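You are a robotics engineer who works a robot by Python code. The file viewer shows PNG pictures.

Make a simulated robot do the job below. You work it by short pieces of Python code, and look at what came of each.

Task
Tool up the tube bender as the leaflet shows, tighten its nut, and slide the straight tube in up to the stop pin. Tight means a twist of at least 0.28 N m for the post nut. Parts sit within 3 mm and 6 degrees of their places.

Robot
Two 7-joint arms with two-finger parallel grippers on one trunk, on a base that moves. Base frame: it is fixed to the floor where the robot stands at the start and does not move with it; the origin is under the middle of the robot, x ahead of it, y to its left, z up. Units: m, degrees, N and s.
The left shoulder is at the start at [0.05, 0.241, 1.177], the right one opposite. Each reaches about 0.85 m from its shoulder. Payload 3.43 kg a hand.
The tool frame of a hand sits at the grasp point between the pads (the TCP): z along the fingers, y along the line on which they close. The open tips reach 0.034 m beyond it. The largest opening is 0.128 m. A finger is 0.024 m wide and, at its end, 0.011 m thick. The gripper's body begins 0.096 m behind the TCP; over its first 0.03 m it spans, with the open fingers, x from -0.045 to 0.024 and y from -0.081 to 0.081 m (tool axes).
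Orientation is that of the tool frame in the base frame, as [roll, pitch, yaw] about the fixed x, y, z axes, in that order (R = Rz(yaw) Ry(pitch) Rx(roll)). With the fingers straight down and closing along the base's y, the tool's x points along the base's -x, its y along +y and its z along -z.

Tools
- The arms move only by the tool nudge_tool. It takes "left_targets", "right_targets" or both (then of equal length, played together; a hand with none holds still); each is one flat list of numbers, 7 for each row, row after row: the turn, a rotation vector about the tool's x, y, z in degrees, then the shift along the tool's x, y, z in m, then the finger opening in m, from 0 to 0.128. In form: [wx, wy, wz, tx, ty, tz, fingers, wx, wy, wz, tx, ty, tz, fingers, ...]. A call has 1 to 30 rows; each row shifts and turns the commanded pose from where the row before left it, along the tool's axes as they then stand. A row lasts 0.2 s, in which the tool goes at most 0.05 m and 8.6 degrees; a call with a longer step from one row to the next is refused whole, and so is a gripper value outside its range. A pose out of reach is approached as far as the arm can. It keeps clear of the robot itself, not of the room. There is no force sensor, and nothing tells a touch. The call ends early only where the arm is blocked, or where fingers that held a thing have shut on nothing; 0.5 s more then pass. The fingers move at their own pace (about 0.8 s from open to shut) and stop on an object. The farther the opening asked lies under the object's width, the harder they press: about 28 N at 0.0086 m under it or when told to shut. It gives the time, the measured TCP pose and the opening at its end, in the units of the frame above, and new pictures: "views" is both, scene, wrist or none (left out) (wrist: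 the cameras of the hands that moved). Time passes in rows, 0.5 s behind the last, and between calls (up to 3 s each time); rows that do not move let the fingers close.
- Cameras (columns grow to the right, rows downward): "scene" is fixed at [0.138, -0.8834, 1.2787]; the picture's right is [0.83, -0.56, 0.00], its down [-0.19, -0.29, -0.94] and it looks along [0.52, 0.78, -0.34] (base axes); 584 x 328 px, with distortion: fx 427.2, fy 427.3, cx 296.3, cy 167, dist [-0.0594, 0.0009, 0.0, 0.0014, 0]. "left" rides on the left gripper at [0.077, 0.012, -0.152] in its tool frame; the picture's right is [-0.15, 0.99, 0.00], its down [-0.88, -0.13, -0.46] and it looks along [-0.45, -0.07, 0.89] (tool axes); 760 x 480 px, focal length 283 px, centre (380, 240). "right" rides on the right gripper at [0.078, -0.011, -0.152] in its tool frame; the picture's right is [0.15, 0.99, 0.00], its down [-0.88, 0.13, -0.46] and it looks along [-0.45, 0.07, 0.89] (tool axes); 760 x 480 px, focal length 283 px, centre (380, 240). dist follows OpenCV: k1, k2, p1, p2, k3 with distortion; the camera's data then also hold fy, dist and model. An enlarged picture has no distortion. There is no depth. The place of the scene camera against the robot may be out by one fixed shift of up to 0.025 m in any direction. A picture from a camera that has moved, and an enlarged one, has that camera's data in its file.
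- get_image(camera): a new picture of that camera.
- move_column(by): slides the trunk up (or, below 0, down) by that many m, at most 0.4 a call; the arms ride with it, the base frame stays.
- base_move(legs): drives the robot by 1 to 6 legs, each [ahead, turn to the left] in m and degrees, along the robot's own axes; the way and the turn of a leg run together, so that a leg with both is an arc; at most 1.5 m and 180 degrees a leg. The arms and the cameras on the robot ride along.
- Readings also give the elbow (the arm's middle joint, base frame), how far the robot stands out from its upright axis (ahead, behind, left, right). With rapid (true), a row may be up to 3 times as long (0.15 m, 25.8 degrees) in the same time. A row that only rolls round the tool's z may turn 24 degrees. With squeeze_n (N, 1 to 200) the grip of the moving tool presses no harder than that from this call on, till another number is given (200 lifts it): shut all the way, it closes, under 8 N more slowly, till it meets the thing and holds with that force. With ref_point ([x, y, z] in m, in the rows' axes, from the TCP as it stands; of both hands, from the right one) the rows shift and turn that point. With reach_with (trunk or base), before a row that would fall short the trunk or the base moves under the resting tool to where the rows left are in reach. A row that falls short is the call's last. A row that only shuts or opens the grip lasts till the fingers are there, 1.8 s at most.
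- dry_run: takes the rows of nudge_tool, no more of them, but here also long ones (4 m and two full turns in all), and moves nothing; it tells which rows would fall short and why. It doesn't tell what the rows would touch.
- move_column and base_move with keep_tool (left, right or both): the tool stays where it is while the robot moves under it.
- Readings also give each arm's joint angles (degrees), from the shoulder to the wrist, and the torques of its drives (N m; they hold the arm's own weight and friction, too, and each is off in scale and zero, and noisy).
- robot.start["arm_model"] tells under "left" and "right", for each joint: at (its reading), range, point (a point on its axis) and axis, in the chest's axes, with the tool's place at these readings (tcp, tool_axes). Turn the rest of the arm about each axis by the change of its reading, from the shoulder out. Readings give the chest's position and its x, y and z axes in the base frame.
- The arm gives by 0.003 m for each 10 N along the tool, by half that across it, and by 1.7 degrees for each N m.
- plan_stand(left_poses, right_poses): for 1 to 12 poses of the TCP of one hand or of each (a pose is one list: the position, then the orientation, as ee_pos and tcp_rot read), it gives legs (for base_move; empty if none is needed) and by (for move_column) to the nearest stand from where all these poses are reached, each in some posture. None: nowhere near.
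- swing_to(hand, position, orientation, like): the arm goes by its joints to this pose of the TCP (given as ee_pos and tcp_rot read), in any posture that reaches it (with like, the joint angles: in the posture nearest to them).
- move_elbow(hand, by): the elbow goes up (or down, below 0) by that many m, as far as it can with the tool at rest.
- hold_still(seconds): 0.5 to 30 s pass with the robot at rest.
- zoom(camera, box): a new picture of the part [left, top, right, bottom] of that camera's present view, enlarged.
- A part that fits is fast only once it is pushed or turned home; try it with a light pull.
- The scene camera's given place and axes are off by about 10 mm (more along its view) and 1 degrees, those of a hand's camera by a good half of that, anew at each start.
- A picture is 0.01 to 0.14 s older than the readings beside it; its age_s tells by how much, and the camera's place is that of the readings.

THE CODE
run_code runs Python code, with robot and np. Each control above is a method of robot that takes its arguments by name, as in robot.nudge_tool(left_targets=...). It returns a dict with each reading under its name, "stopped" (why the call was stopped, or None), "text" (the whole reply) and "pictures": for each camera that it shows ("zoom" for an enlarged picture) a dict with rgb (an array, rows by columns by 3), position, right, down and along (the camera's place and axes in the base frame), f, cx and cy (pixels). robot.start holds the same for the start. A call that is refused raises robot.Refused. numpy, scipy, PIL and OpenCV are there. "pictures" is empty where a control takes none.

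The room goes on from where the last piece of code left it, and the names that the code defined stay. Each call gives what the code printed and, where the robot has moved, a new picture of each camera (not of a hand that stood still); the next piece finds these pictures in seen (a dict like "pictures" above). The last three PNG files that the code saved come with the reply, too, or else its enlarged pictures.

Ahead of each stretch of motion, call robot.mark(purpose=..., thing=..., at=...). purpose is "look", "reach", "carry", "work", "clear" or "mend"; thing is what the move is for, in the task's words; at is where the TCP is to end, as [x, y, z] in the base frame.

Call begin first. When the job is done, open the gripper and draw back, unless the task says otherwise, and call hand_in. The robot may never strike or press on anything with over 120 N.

Request:
begin()

```text
The code runs in /workdir/runs/start0.
time_s: 0.0
left_ee_pos: [0.2485, 0.1758, 1.1824]
left_tcp_rot: [-179.9, 0.0, -179.9]
left_finger_gap: 0.128
left_joint angles: [119.4, 46.1, -65.9, 124.4, -44.4, 111.4, -87.8]
left_joint torques: [7.94, -1.49, 3.62, -4.0, 0.06, 0.11, 0.0]
left_elbow: [0.2452, 0.4512, 1.2959]
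right_ee_pos: [0.3018, -0.0394, 1.2022]
right_tcp_rot: [179.9, 0.0, 180.0]
right_finger_gap: 0.128
right_joint angles: [112.6, 15.3, -62.8, 101.8, -59.0, 115.2, -81.0]
right_joint torques: [10.18, 1.83, 5.42, -3.37, 0.04, 0.06, -0.02]
right_elbow: [0.328, -0.3069, 1.3012]
trunk travel left (down, up): [-0.348, 0.053]
robot x, y, heading: [0.0025, 0.0014, 0.1]
stands out: [0.391, 0.28, 0.52, 0.368]
chest position: [-0.0004, -0.0007, 1.1773]
chest axes: [[1.0, 0.0, 0.0], [0.0, 1.0, 0.0], [0.0, 0.0, 1.0]]
at 0 s; pictures: scene, right, left
```

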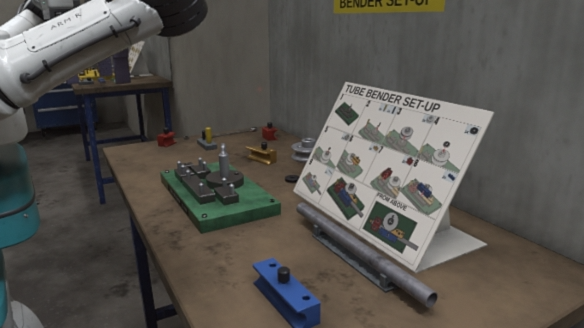

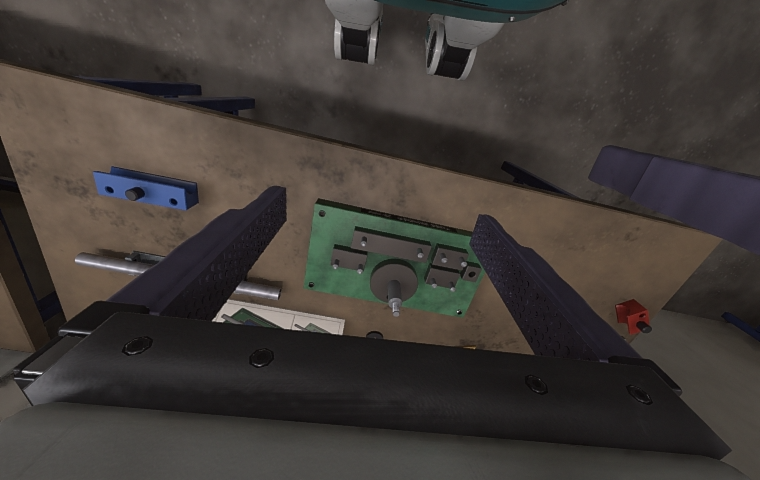

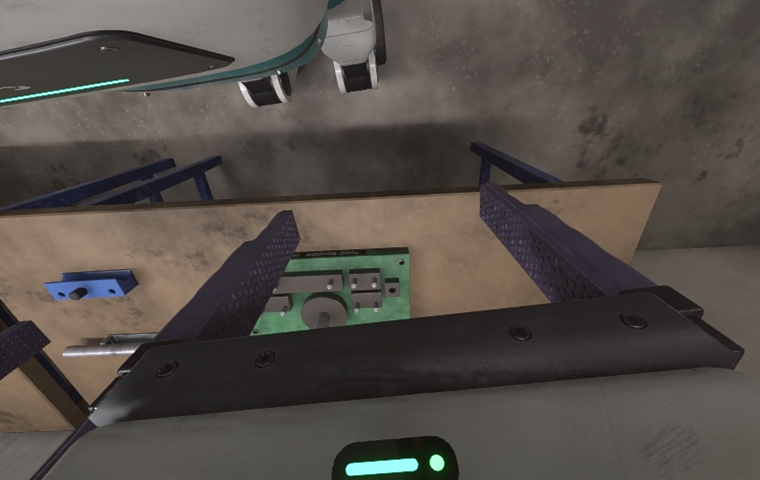

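```python
from PIL import Image
import cv2
print(robot.start.keys())
print(robot.start['arm_model'])
for k,v in robot.start['pictures'].items(): print(k,{a:b for a,b in v.items() if a!='rgb'})
def zoom(cam,box,name=None):
    r=robot.zoom(camera=cam,box=box); p=r['pictures']['zoom']
    if name: Image.fromarray(p['rgb']).save(name)
    return p
p=zoom('scene',[290,70,500,280],'a.png'); print(p['rgb'].shape,{a:b for a,b in p.items() if a!='rgb'})
p=zoom('scene',[320,85,420,165],'b.png')
p=zoom('scene',[395,100,495,180],'c.png')
```

```text
dict_keys(['stopped', 'text', 'time_s', 'left_ee_pos', 'left_tcp_rot', 'left_finger_gap', 'left_joint angles', 'left_joint torques', 'left_elbow', 'right_ee_pos', 'right_tcp_rot', 'right_finger_gap', 'right_joint angles', 'right_joint torques', 'right_elbow', 'trunk travel left (down, up)', 'robot x, y, heading', 'stands out', 'chest position', 'chest axes', 'pictures', 'arm_model'])
{'left': {'at': [119.42, 46.12, -65.88, 124.45, -44.39, 111.41, -87.8], 'range': [[-66.0, 170.0], [-23.0, 147.0], [-147.0, 147.0], [2.0, 144.0], [-164.0, 164.0], [-115.0, 115.0], [-172.0, 172.0]], 'point': [[0.05, 0.1768, 0.0], [0.05, 0.2412, 0.0], [0.1062, 0.3082, 0.0317], [0.2446, 0.4519, 0.1191], [0.2555, 0.3674, 0.1677], [0.2484, 0.1779, 0.2427], [0.2485, 0.1777, 0.1877]], 'axis': [[0.0, -1.0, 0.0], [-0.4912, 0.0, 0.8711], [-0.6038, -0.7208, -0.3405], [0.7049, -0.2833, -0.6503], [0.0345, 0.9294, -0.3675], [0.9993, -0.0369, 0.0004], [-0.0003, 0.0026, 1.0]], 'slides': [False, False, False, False, False, False, False], 'tcp': [0.2485, 0.1772, 0.0067], 'tool_axes': [[-1.0, -0.0014, -0.0003], [-0.0014, 1.0, -0.0026], [0.0003, -0.0026, -1.0]]}, 'right': {'at': [112.57, 15.26, -62.76, 101.77, -58.97, 115.16, -81.01], 'range': [[-66.0, 170.0], [-23.0, 147.0],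 [-147.0, 147.0], [2.0, 144.0], [-164.0, 164.0], [-115.0, 115.0], [-172.0, 172.0]], 'point': [[0.05, -0.1767, 0.0], [0.05, -0.2411, 0.0], [0.1329, -0.2656, 0.0344], [0.327, -0.3056, 0.125], [0.331, -0.2215, 0.1753], [0.302, -0.0392, 0.2622], [0.302, -0.0392, 0.2072]], 'axis': [[0.0, -1.0, 0.0], [0.3837, 0.0, -0.9234], [0.8909, -0.2632, 0.3702], [-0.4524, -0.4415, 0.7748], [-0.1421, 0.8934, 0.4262], [-0.9876, -0.1567, -0.0007], [0.0006, 0.0012, -1.0]], 'slides': [False, False, False, False, False, False, False], 'tcp': [0.3021, -0.0389, 0.0262], 'tool_axes': [[-1.0, -0.0005, -0.0006], [-0.0005, 1.0, 0.0012], [0.0006, 0.0012, -1.0]]}}
scene {'position': array([ 0.138 , -0.8834,  1.2787]), 'right': array([ 0.8316, -0.5553,  0.    ]), 'down': array([-0.1913, -0.2865, -0.9388]), 'along': array([ 0.5213,  0.7808, -0.3445]), 'f': 427.2, 'cx': 296.3, 'cy': 167.0, 'fy': 427.3, 'dist': array([-0.0594,  0.0009,  0.    ,  0.0014,  0.    ]), 'model': 'radial', 'age_s': 0.047}
right {'position': array([ 0.2236, -0.0501,  1.3553]), 'right': array([-1.463e-01,  9.892e-01,  9.000e-04]), 'down': array([0.8798, 0.1297, 0.4574]), 'along': array([ 0.4523,  0.0677, -0.8893]), 'f': 283.1, 'cx': 380.0, 'cy': 240.0, 'age_s': 0.041}
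left {'position': array([0.1702, 0.1885, 1.3363]), 'right': array([ 0.1454,  0.9893, -0.0023]), 'down': array([ 0.8803, -0.1283,  0.4567]), 'along': array([ 0.4515, -0.0684, -0.8896]), 'f': 283.1, 'cx': 380.0, 'cy': 240.0, 'age_s': 0.048}
(327, 584, 3) {'position': array([ 0.138 , -0.8834,  1.2787]), 'right': array([ 0.8316, -0.5553,  0.    ]), 'down': array([-0.1913, -0.2865, -0.9388]), 'along': array([ 0.5213,  0.7808, -0.3445]), 'f': 655.2, 'cx': 138.1, 'cy': 151.0, 'age_s': 0.047}
at 0 s; pictures: a.png, b.png, c.png
```

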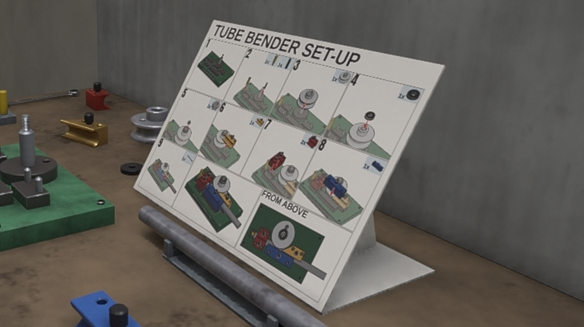

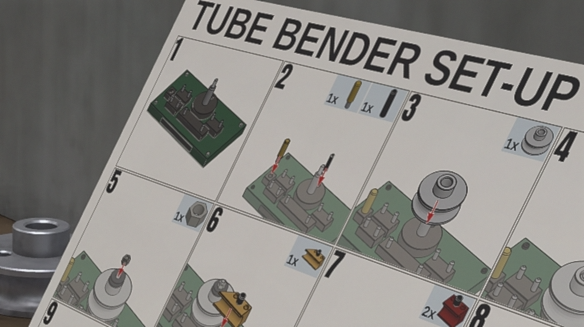

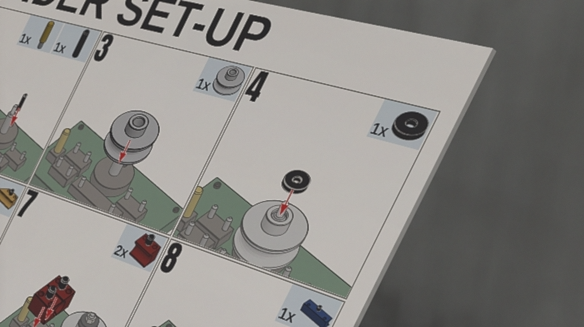

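```python
def tile(cam,boxes,name,cols=2,scale=1):
    ims=[zoom(cam,b)['rgb'] for b in boxes]
    h=max(i.shape[0] for i in ims); w=max(i.shape[1] for i in ims)
    rows=(len(ims)+cols-1)//cols
    out=np.zeros((rows*h,cols*w,3),np.uint8)
    for k,i in enumerate(ims):
        out[(k//cols)*h:(k//cols)*h+i.shape[0],(k%cols)*w:(k%cols)*w+i.shape[1]]=i
    if scale!=1: out=cv2.resize(out,None,fx=scale,fy=scale,interpolation=cv2.INTER_CUBIC)
    Image.fromarray(out).save(name)
def box(cx,cy,w,asp=584/328): return [cx-w/2,cy-w/asp/2,cx+w/2,cy+w/asp/2]
tile('scene',[box(375,120,80),box(410,128,90),box(450,143,100),box(325,147,70)],'a.png',scale=1.3)
tile('scene',[box(357,158,80),box(392,174,90),box(430,188,100),box(312,183,75)],'b.png',scale=1.3)
tile('scene',[box(345,198,90),box(392,228,110)],'c.png',cols=1,scale=2)
```

```text
at 0 s; pictures: a.png, b.png, c.png
```

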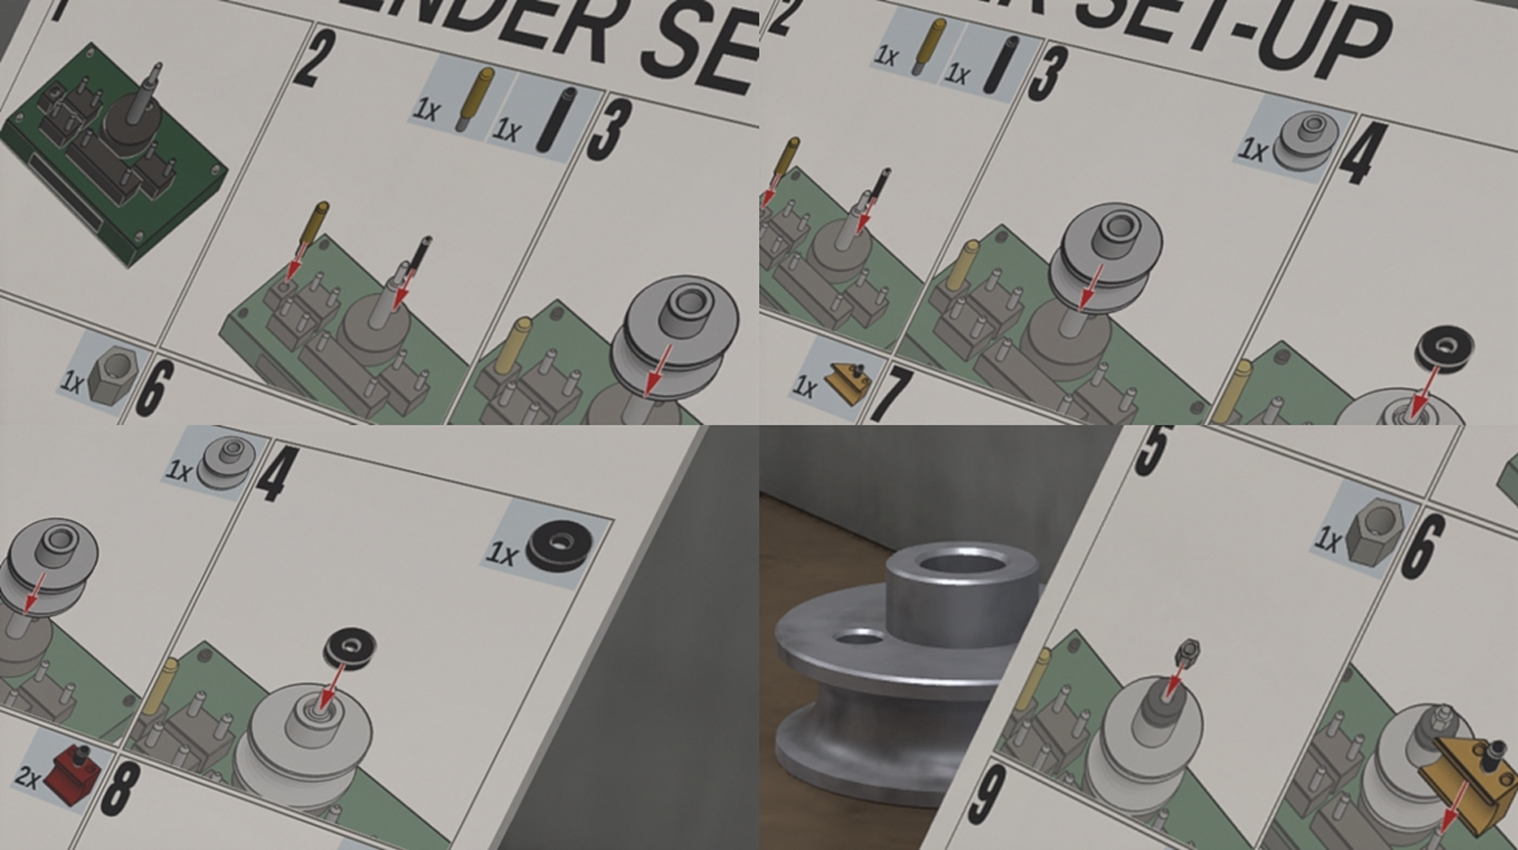

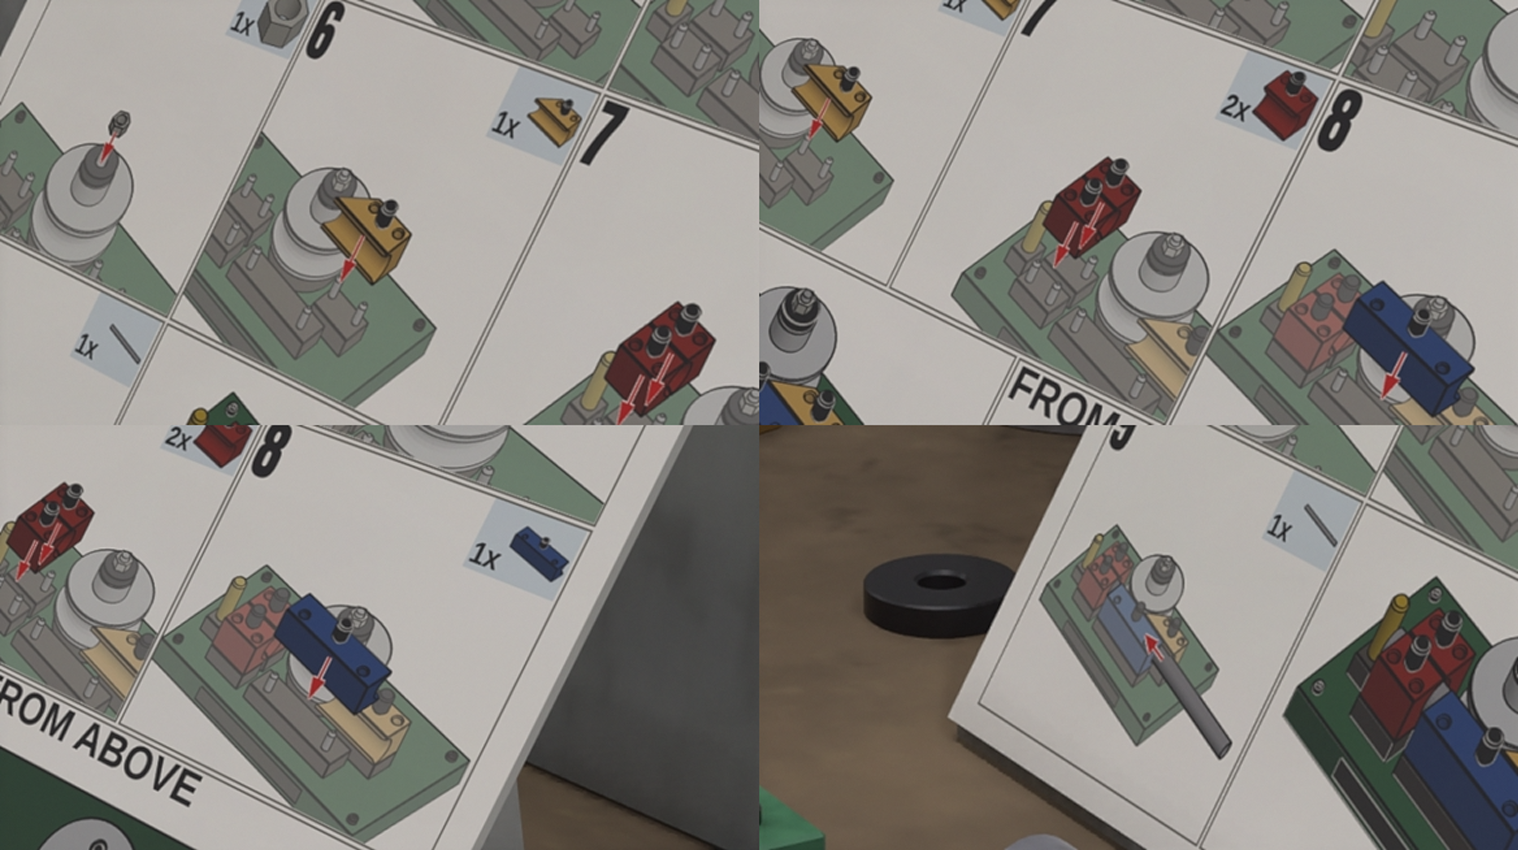

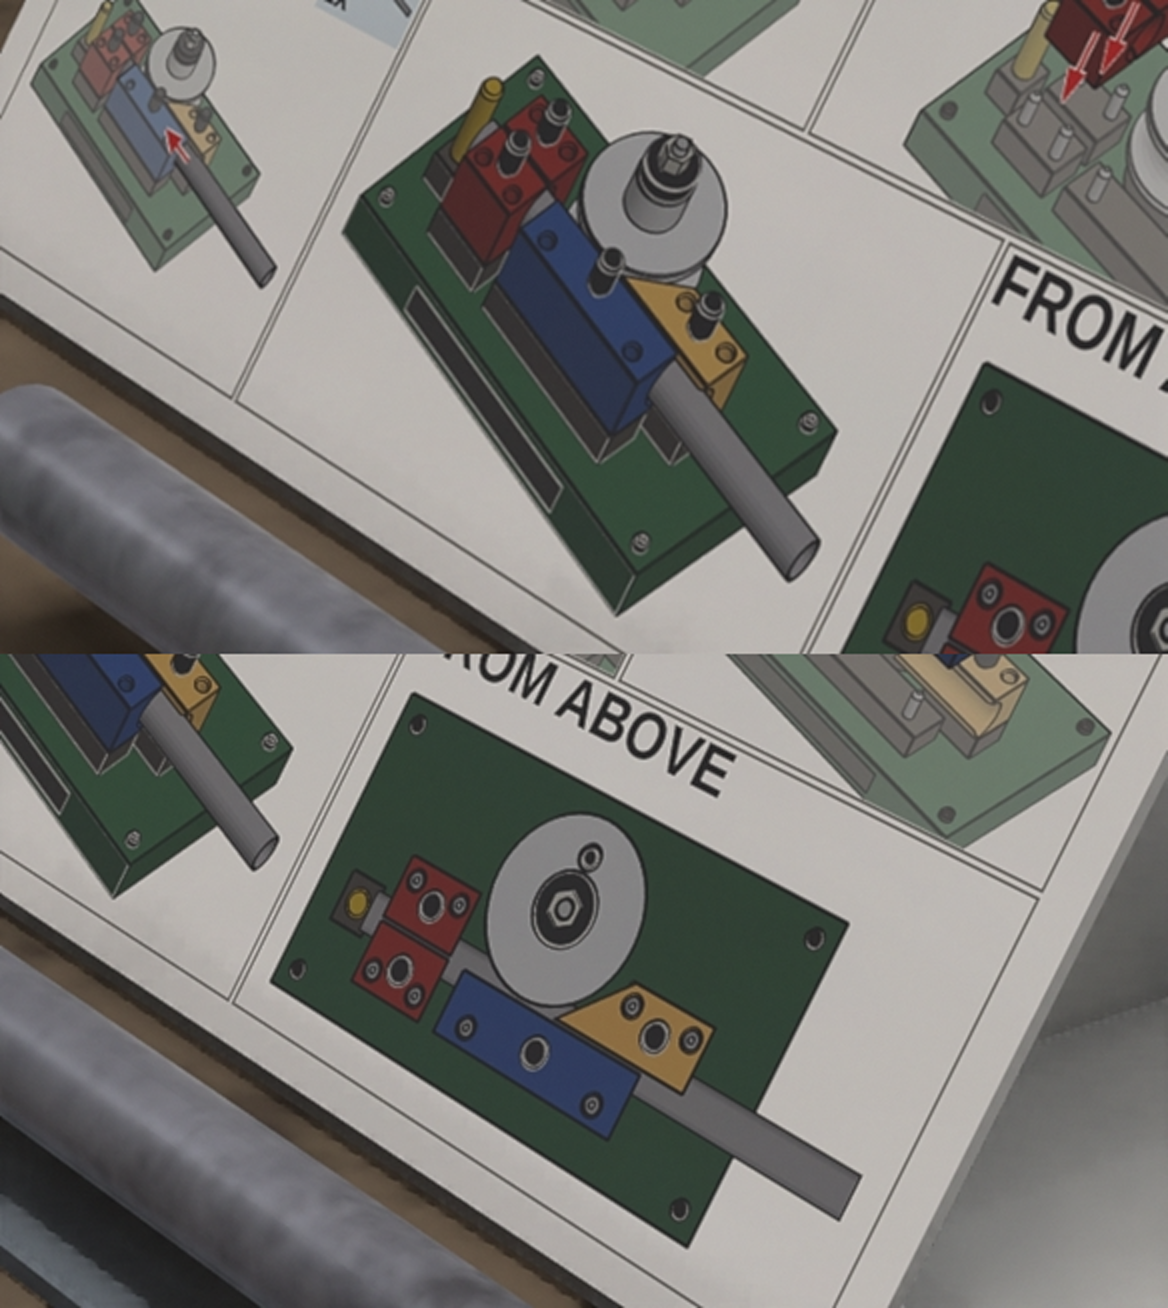

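```python
tile('scene',[box(220,185,140),box(190,138,100),box(265,143,100),box(310,160,80)],'a.png',scale=1.3)
tile('scene',[box(285,290,140),box(365,255,190),box(210,140,50),box(245,133,50)],'b.png',scale=1.3)
tile('right',[box(395,260,200,760/480),box(630,320,130,760/480),box(150,190,130,760/480),box(180,275,240,760/480)],'c.png',scale=1)
```

```text
Traceback (most recent call last):
  File "code3", line 3, in <module>
    tile('scene',[box(285,290,140),box(365,255,190),box(210,140,50),box(245,133,50)],'b.png',scale=1.3)
    ~~~~^^^^^^^^^^^^^^^^^^^^^^^^^^^^^^^^^^^^^^^^^^^^^^^^^^^^^^^^^^^^^^^^^^^^^^^^^^^^^^^^^^^^^^^^^^^^^^^
  File "code2", line 3, in tile
    ims=[zoom(cam,b)['rgb'] for b in boxes]
         ~~~~^^^^^^^
  File "code1", line 8, in zoom
    r=robot.zoom(camera=cam,box=box); p=r['pictures']['zoom']
Refused: 329.3150684931507 is not a number from 0 to 328
at 0 s; pictures: a.png
```

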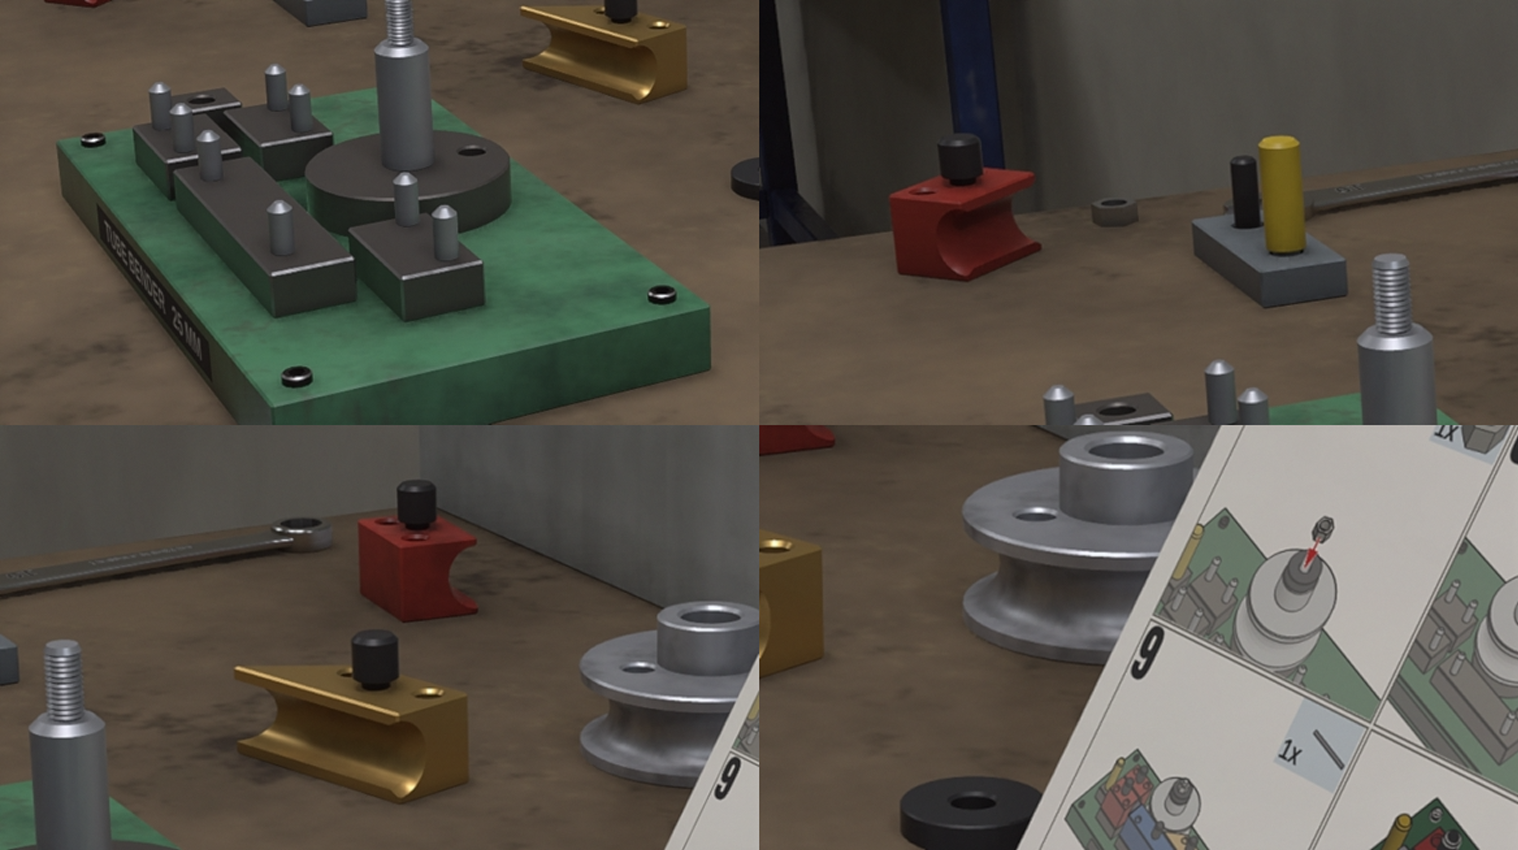

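```python
tile('scene',[box(285,288,140),box(365,255,190),box(210,140,50),box(245,133,50)],'b.png',scale=1.3)
tile('right',[box(395,260,200,760/480),box(630,320,130,760/480),box(150,190,130,760/480),box(180,275,240,760/480)],'c.png',scale=1)
tile('left',[box(335,290,170,760/480),box(100,300,170,760/480)],'a.png',scale=1)
```

```text
at 0 s; pictures: b.png, c.png, a.png
```

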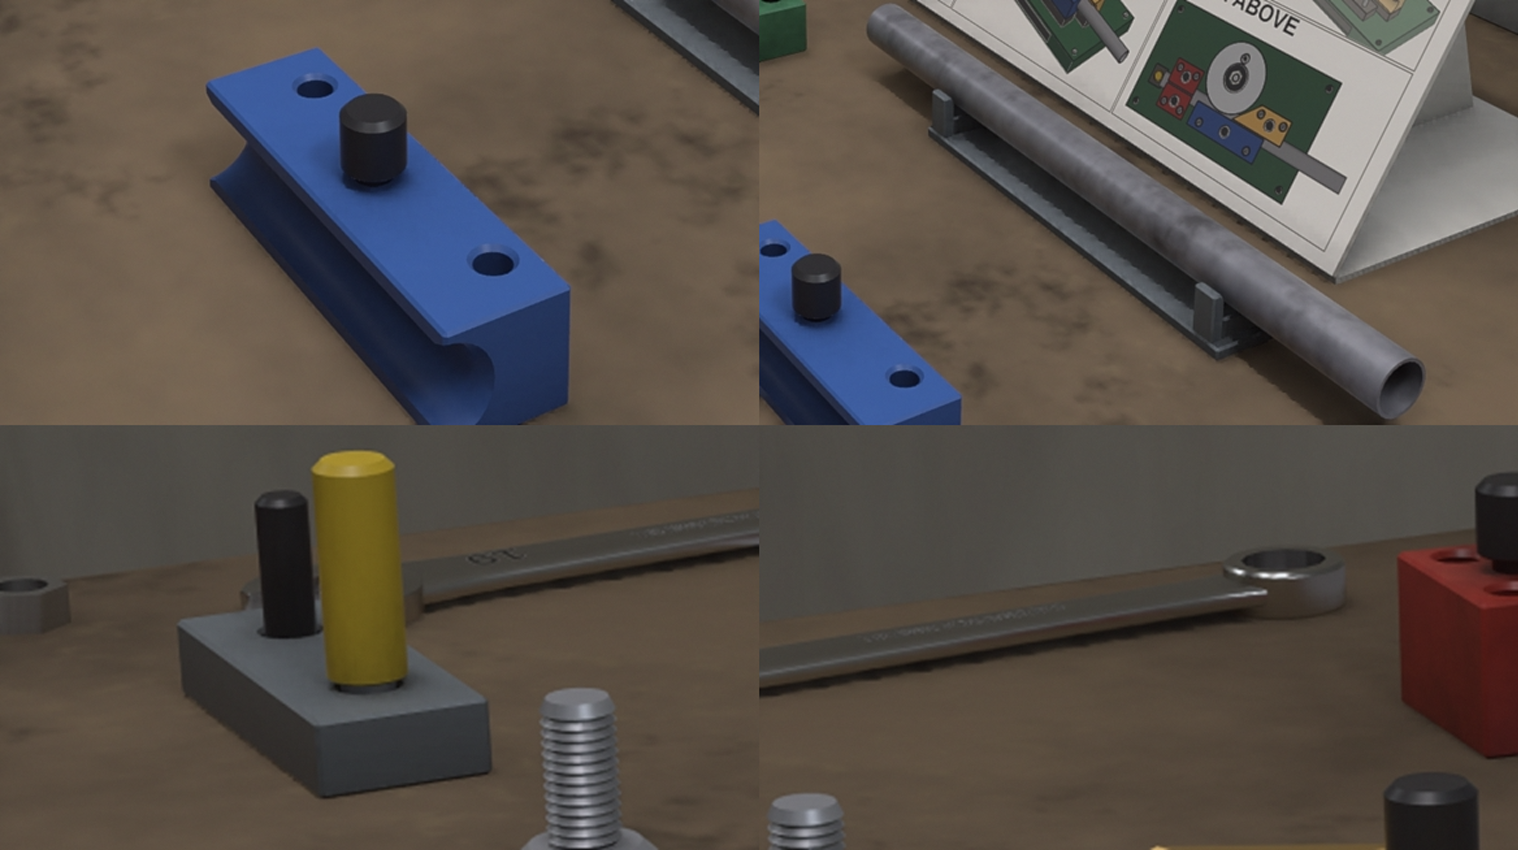

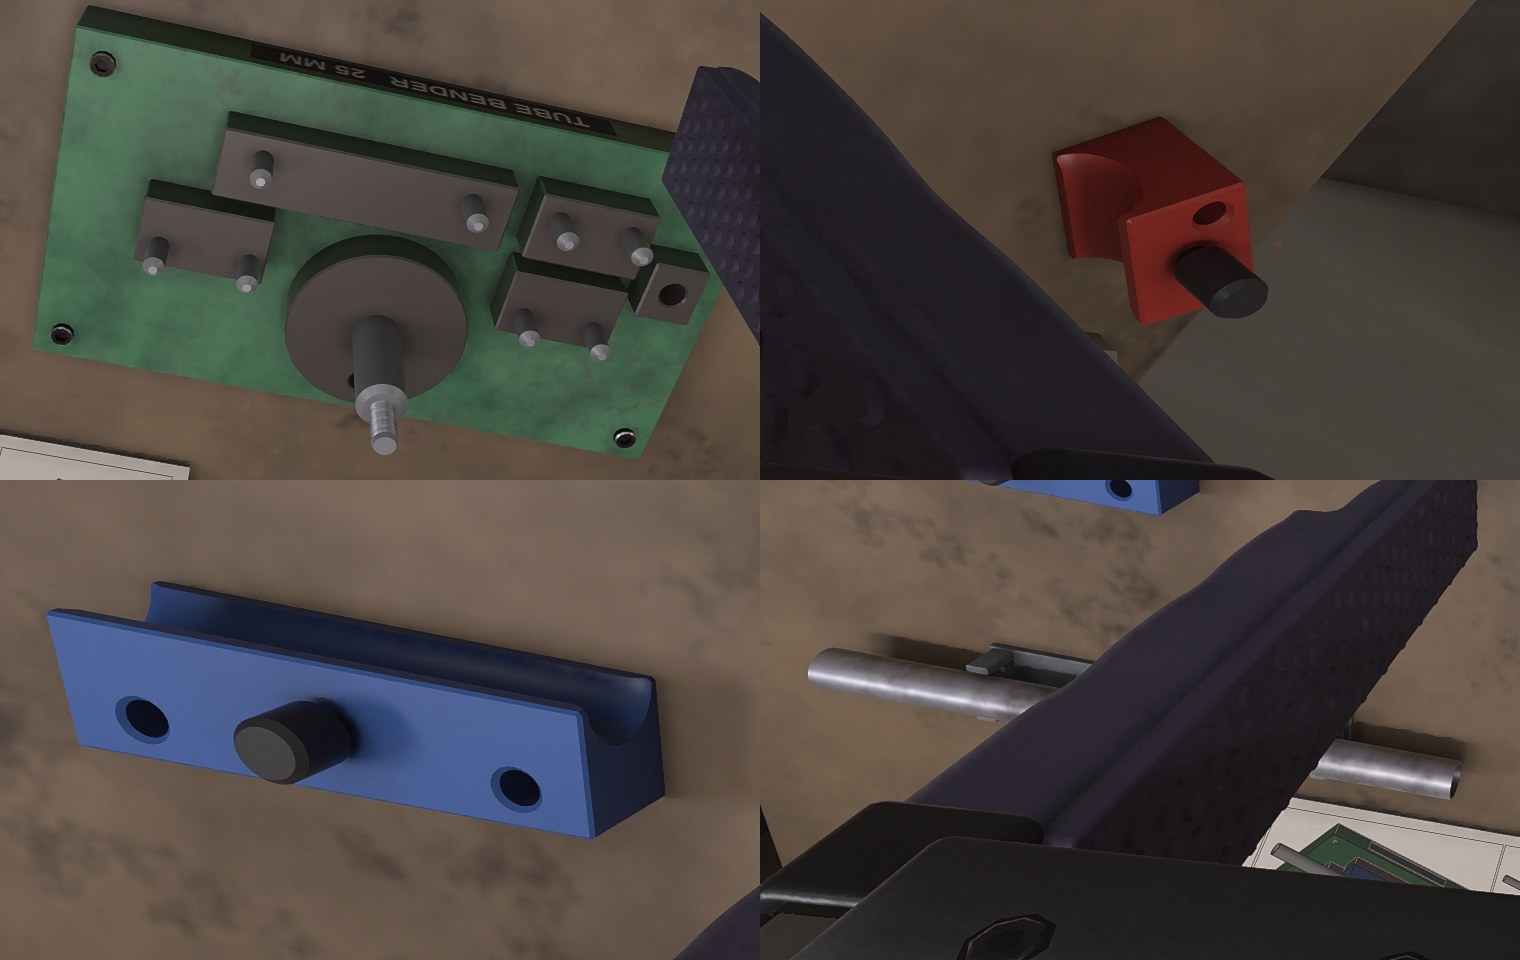

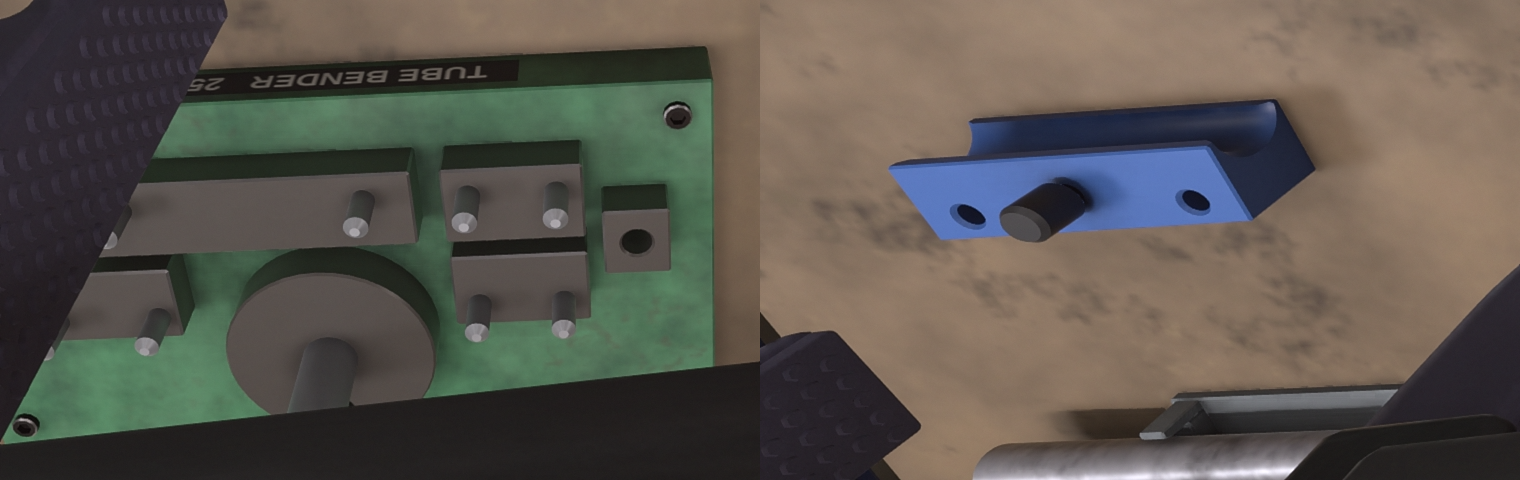

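```python
from scipy.spatial.transform import Rotation as Ro
from scipy.optimize import least_squares
np.set_printoptions(precision=4,suppress=True,linewidth=160)
SZ={'scene':(584,328),'left':(760,480),'right':(760,480)}
PICS={}
def snap(name,cam,cx,cy,w,save=True,scale=2):
    W,H=SZ[cam]; h=w*H/W
    x0=min(max(cx-w/2,0),W-w); y0=min(max(cy-h/2,0),H-h)
    r=robot.zoom(camera=cam,box=[x0,y0,x0+w,y0+h]); p=dict(r['pictures']['zoom']); p['cam']=cam; p['scale']=scale
    p['r']={k:v for k,v in r.items() if k not in('pictures',)}
    PICS[name]=p
    if save: show(name)
    return p
def show(name,fn=None):
    p=PICS[name]; s=p['scale']
    im=cv2.resize(p['rgb'],None,fx=s,fy=s,interpolation=cv2.INTER_CUBIC)
    Image.fromarray(im).save(fn or name+'.png')
p=snap('s0','scene',220,180,130)
print(p['r'])
snap('r0','right',395,260,200);snap('l0','left',335,290,170)
for k in PICS: print({a:b for a,b in PICS[k].items() if a not in('rgb','r')})
```

```text
{'stopped': None, 'text': '4.45 times; it has an f, cx and cy of its own', '4.45 times; it has an f, cx and cy of its own': ''}
{'position': array([ 0.138 , -0.8834,  1.2787]), 'right': array([ 0.8316, -0.5553,  0.    ]), 'down': array([-0.1913, -0.2865, -0.9388]), 'along': array([ 0.5213,  0.7808, -0.3445]), 'f': 1900.7, 'cx': 634.1, 'cy': 105.3, 'age_s': 0.047, 'cam': 'scene', 'scale': 2}
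{'position': array([ 0.2236, -0.0501,  1.3553]), 'right': array([-0.1463,  0.9892,  0.0009]), 'down': array([0.8798, 0.1297, 0.4574]), 'along': array([ 0.4523,  0.0677, -0.8893]), 'f': 1075.1, 'cx': 323.0, 'cy': 164.1, 'age_s': 0.041, 'cam': 'right', 'scale': 2}
{'position': array([0.1702, 0.1885, 1.3363]), 'right': array([ 0.1454,  0.9893, -0.0023]), 'down': array([ 0.8803, -0.1283,  0.4567]), 'along': array([ 0.4515, -0.0684, -0.8896]), 'f': 1265.3, 'cx': 581.1, 'cy': 16.5, 'age_s': 0.048, 'cam': 'left', 'scale': 2}
at 0 s; pictures: s0.png, r0.png, l0.png
```

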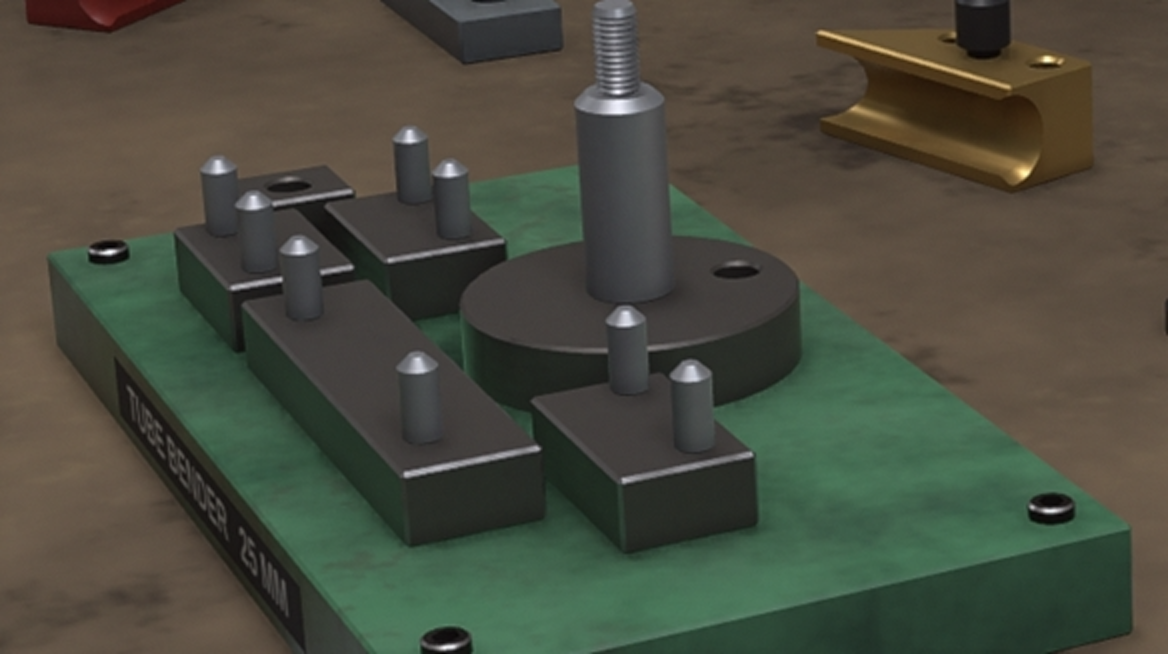

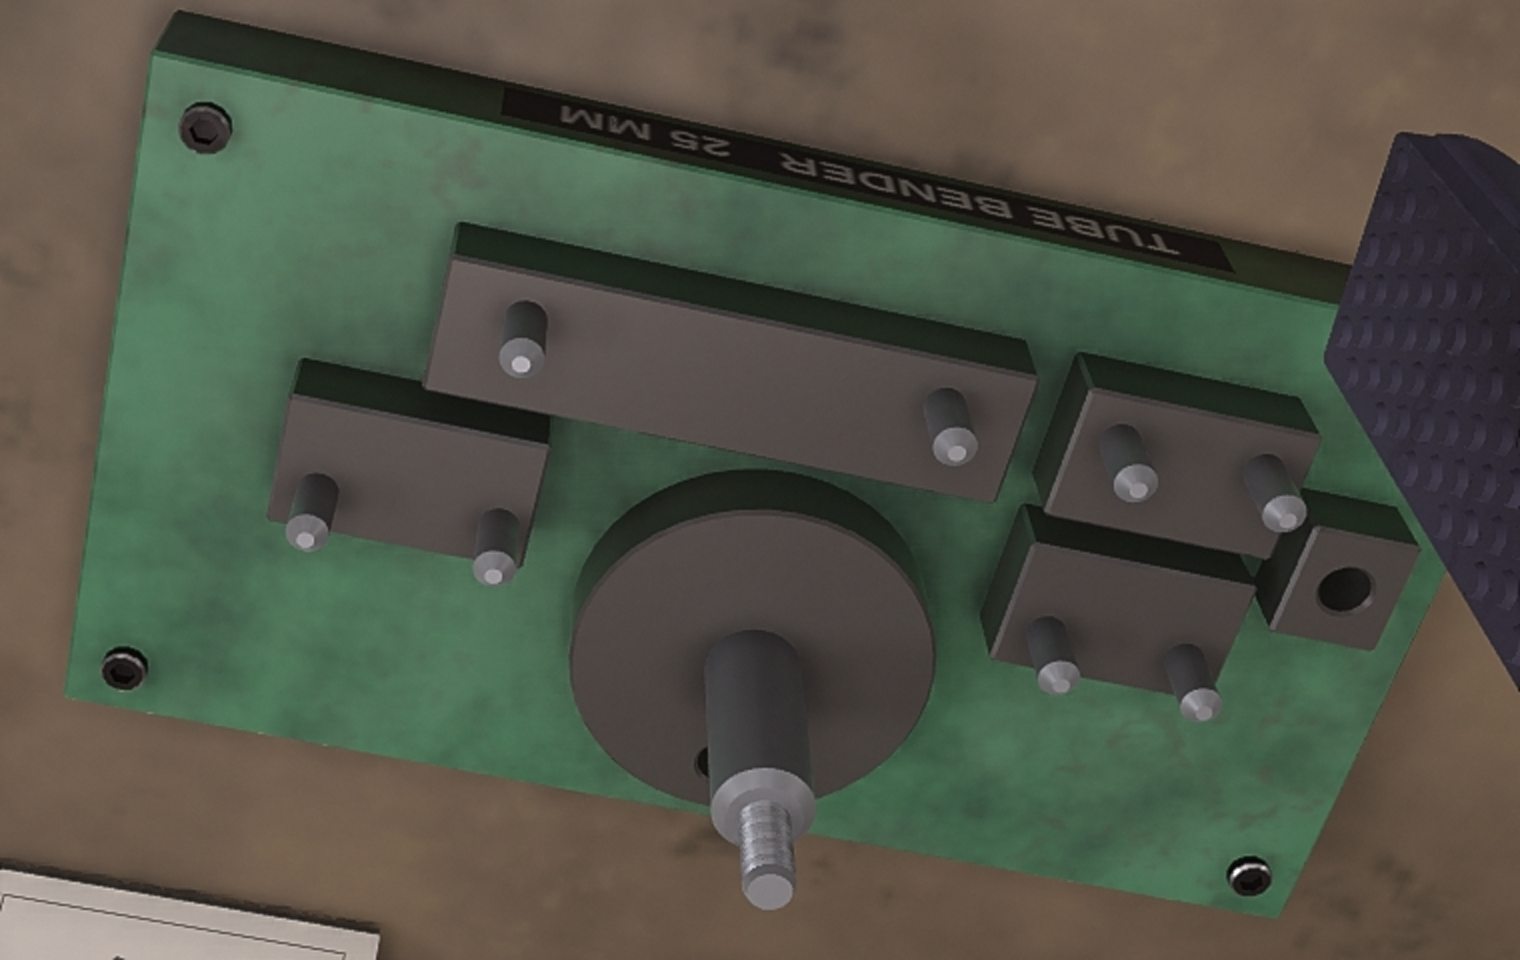

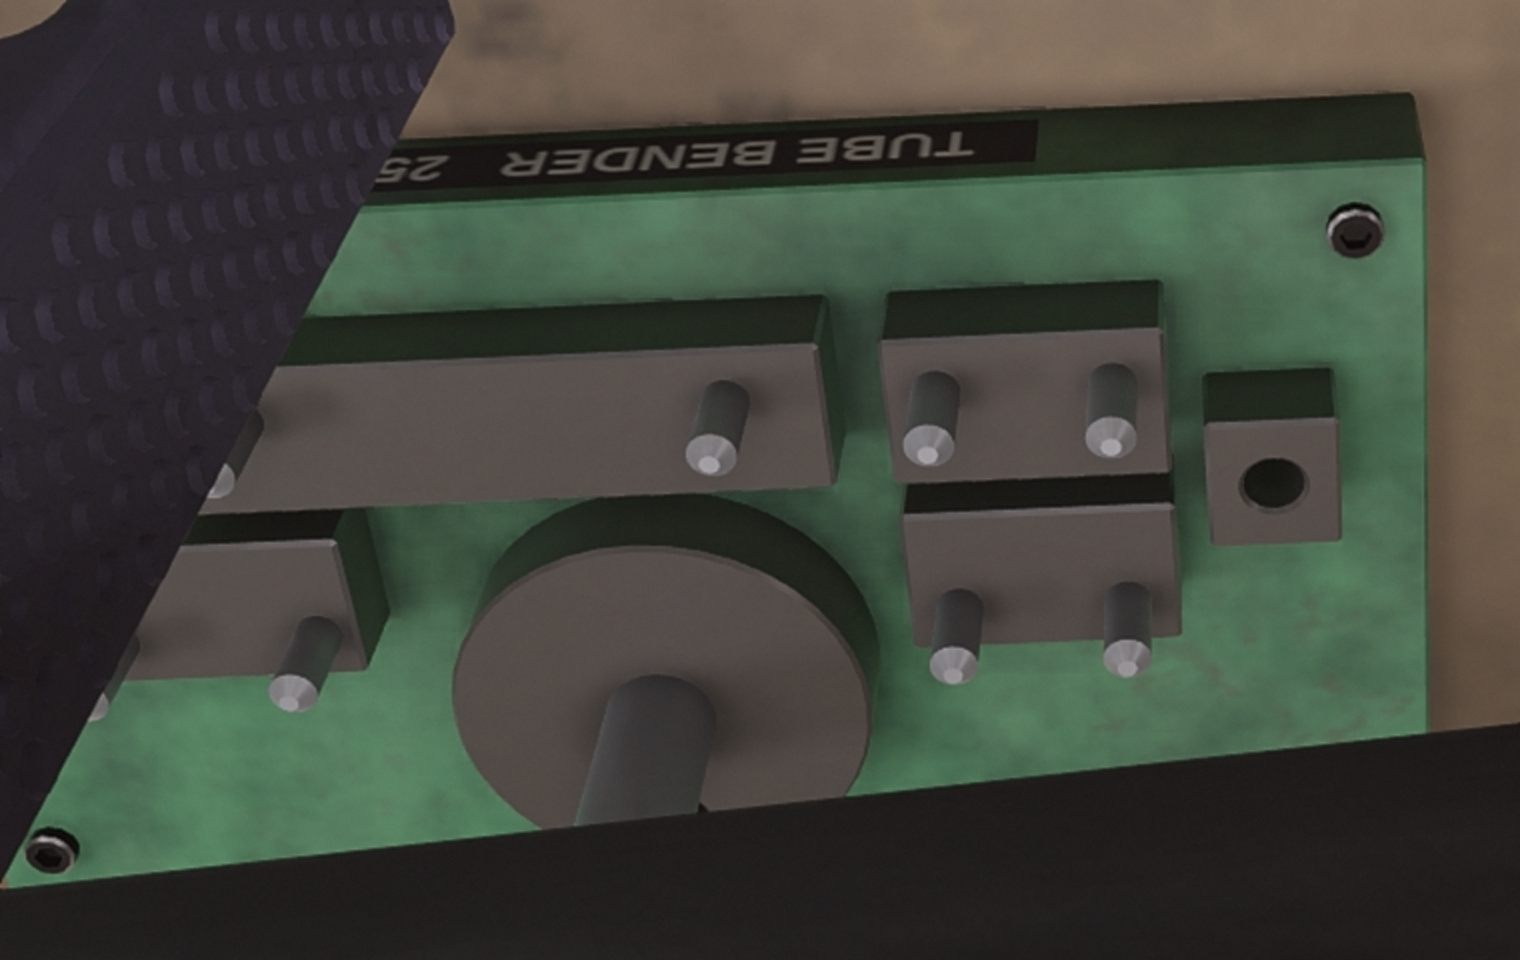

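```python
OBS=[]  # (pic,point,u,v,sigma)
def obs(pic,sig=1.5,**kw):
    for k,(u,v) in kw.items():
        OBS[:]=[o for o in OBS if not(o[0]==pic and o[1]==k)]
        OBS.append((pic,k,u,v,sig))
obs('r0',bR=(520,364),bL=(957,452),yR=(305,540),yL=(493,576),rnR=(1138,489),rnL=(1287,520),rfR=(1060,684),rfL=(1204,712),stop=(1345,589),post=(770,891),snR=(205,131),sfR=(124,671),sfL=(1250,879))
obs('l0',bL=(709,464),yL=(290,703),rnR=(927,455),rnL=(1111,446),rfR=(952,675),rfL=(1127,668),stop=(1274,483),sfR=(51,853),snL=(1355,235))
obs('s0',bR=(417,355),bL=(298,239),yR=(690,364),yL=(625,310),rnR=(254,194),rnL=(218,159),rfR=(450,162),rfL=(410,129),stop=(290,186),post=(614,3),snR=(446,637),sfR=(1051,503),snL=(108,247),drive=(737,270))
DEL={'scene':np.zeros(6),'left':np.zeros(6),'right':np.zeros(6)}
PDEL={}
def nomR(p):
    R=np.array([p['right'],p['down'],p['along']]).T
    U,S,Vt=np.linalg.svd(R); return U@Vt
def vkey(p): return (p['cam'],)+tuple(np.round(p['position'],4))+tuple(np.round(p['right'],3))
def campose(p,D=None,PD=None):
    d=(D or DEL)[p['cam']]
    if 'R0' not in p: p['R0']=nomR(p)
    R=p['R0']; Rc=R@Ro.from_rotvec(d[:3]).as_matrix(); c=p['position']+R@d[3:]
    e=(PDEL if PD is None else PD).get(vkey(p))
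    if e is not None: Rc=Ro.from_rotvec(e[:3]).as_matrix()@Rc; c=c+e[3:]
    return Rc,c
def proj(pic,X,D=None,PD=None):
    p=PICS[pic]; R,c=campose(p,D,PD); q=(np.asarray(X)-c)@R
    return np.stack([q[...,0]/q[...,2]*p['f']+p['cx'],q[...,1]/q[...,2]*p['f']+p['cy']],-1)*p['scale']
def ray(pic,u,v):
    p=PICS[pic]; R,c=campose(p); s=p['scale']
    d=R@np.array([(u/s-p['cx'])/p['f'],(v/s-p['cy'])/p['f'],1]); return c,d/np.linalg.norm(d)
def onz(pic,u,v,z):
    c,d=ray(pic,u,v); return c+d*(z-c[2])/d[2]
def tri(l):
    A=np.zeros((3,3));b=np.zeros(3)
    for pic,u,v in l:
        c,d=ray(pic,u,v); M=np.eye(3)-np.outer(d,d); A+=M;b+=M@c
    return np.linalg.solve(A,b)
PT={}
SAMEZ=[['bR','bL','yR','yL','rnR','rnL','rfR','rfL'],['snR','sfR','snL','sfL'],['stop','drive']]
EXTRA=[]
def ba(verbose=True,sr=0.06,st=0.0004):
    names=sorted({o[1] for o in OBS})
    names=[n for n in names if len({vkey(PICS[o[0]]) for o in OBS if o[1]==n})>=2 or any(n in g for g in SAMEZ)]
    X0=[]
    for n in names:
        l=[(o[0],o[2],o[3]) for o in OBS if o[1]==n]
        X0.append(PT[n] if n in PT else tri(l) if len({vkey(PICS[a[0]]) for a in l})>1 else onz(*l[0],0.95))
    cams=list(DEL); views=sorted({vkey(PICS[o[0]]) for o in OBS if PICS[o[0]]['cam']!='scene'})
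    ob=[o for o in OBS if o[1] in names]
    bypic={}
    for o in ob: bypic.setdefault(o[0],[]).append(o)
    def un(x):
        D={c:x[6*i:6*i+6] for i,c in enumerate(cams)}
        PD={v:x[18+6*i:24+6*i] for i,v in enumerate(views)}
        P=dict(zip(names,x[18+6*len(views):].reshape(-1,3))); return D,PD,P
    def res(x):
        D,PD,P=un(x); r=[]
        for pic,l in bypic.items():
            r.append(((proj(pic,np.array([P[o[1]] for o in l]),D,PD)-np.array([o[2:4] for o in l]))/np.array([[o[4]] for o in l])).ravel())
        for c in cams:
            s=(1.0,0.018) if c=='scene' else (0.6,0.005)
            r.append(D[c][:3]/np.radians(s[0])); r.append(D[c][3:]/s[1])
        for v in views: r.append(PD[v][:3]/np.radians(sr)); r.append(PD[v][3:]/st)
        for g in SAMEZ:
            z=np.array([P[n][2] for n in g if n in P])
            if len(z)>1: r.append((z-z.mean())/0.0001)
        for f in EXTRA: r.append(np.ravel(f(D,PD,P)))
        return np.concatenate(r)
    x0=np.concatenate([DEL[c] for c in cams]+[PDEL.get(v,np.zeros(6)) for v in views]+[np.ravel(X0)])
    s=least_squares(res,x0,x_scale=0.001,loss='soft_l1',f_scale=2.0)
    D,PD,P=un(s.x); DEL.update(D); PT.update(P); PDEL.update(PD)
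    sd=np.sqrt(np.diag(np.linalg.pinv(s.jac.T@s.jac))); sD,_,sP=un(sd)
    if verbose:
        for c in cams: print(c,np.degrees(D[c][:3]).round(2),(D[c][3:]*1000).round(1),'sd',np.degrees(sD[c][:3]).round(2),(sD[c][3:]*1000).round(1))
        for n in names:
            if verbose is True or n in verbose: print(n,P[n],(sP[n]*1000).round(1))
        for o in ob:
            e=proj(o[0],P[o[1]])-o[2:4]
            if np.linalg.norm(e)>2.5*o[4]: print(' resid',o[0],o[1],e.round(1))
        print('cost',s.cost,len(s.fun), 'max view dev',max(np.degrees(np.abs(v[:3]).max()) for v in PD.values()),max(np.abs(v[3:]).max() for v in PD.values()))
ba()
snap('s1','scene',190,138,100);snap('s2','scene',270,150,110);snap('s3','scene',345,260,230)
```

```text
scene [1.17 0.75 0.41] [-6.9  8.  -4.6] sd [0.15 0.4  0.19] [10.2  7.3 13.1]
left [-0.26  0.21 -0.45] [-1.1  0.4 -1.4] sd [0.3  0.35 0.36] [4.4 3.9 3.8]
right [-0.02 -0.15  0.01] [1.  0.8 1.5] sd [0.34 0.33 0.36] [3.9 3.8 3.8]
bL [0.4599 0.0561 0.9341] [6.1 4.4 7.8]
bR [ 0.4518 -0.0444  0.9341] [6.  4.5 7.8]
drive [0.5728 0.0226 0.9116] [7.8 5.1 8.2]
post [0.5412 0.0242 0.9938] [7.2 4.5 7. ]
rfL [0.5226 0.1305 0.9341] [7.1 5.  7.8]
rfR [0.5196 0.0942 0.9341] [7.  4.7 7.8]
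rnL [0.4664 0.1352 0.934 ] [6.3 4.8 7.8]
rnR [0.4635 0.0991 0.9341] [6.2 4.6 7.8]
sfL [0.6034 0.1745 0.8957] [8.6 5.8 8.4]
sfR [ 0.5781 -0.1358  0.8957] [7.9 5.5 8.4]
snL [0.4483 0.1878 0.8957] [6.2 5.4 8.4]
snR [ 0.4231 -0.1227  0.8957] [5.7 5.  8.4]
stop [0.4969 0.1648 0.9116] [6.8 5.2 8.2]
yL [ 0.5084 -0.044   0.9341] [6.8 4.6 7.8]
yR [ 0.5048 -0.0882  0.9341] [6.7 4.9 7.8]
cost 3.9032942790122283 116 max view dev 0.004711030224978904 8.927527720055672e-06
at 0 s; pictures: s1.png, s2.png, s3.png
```

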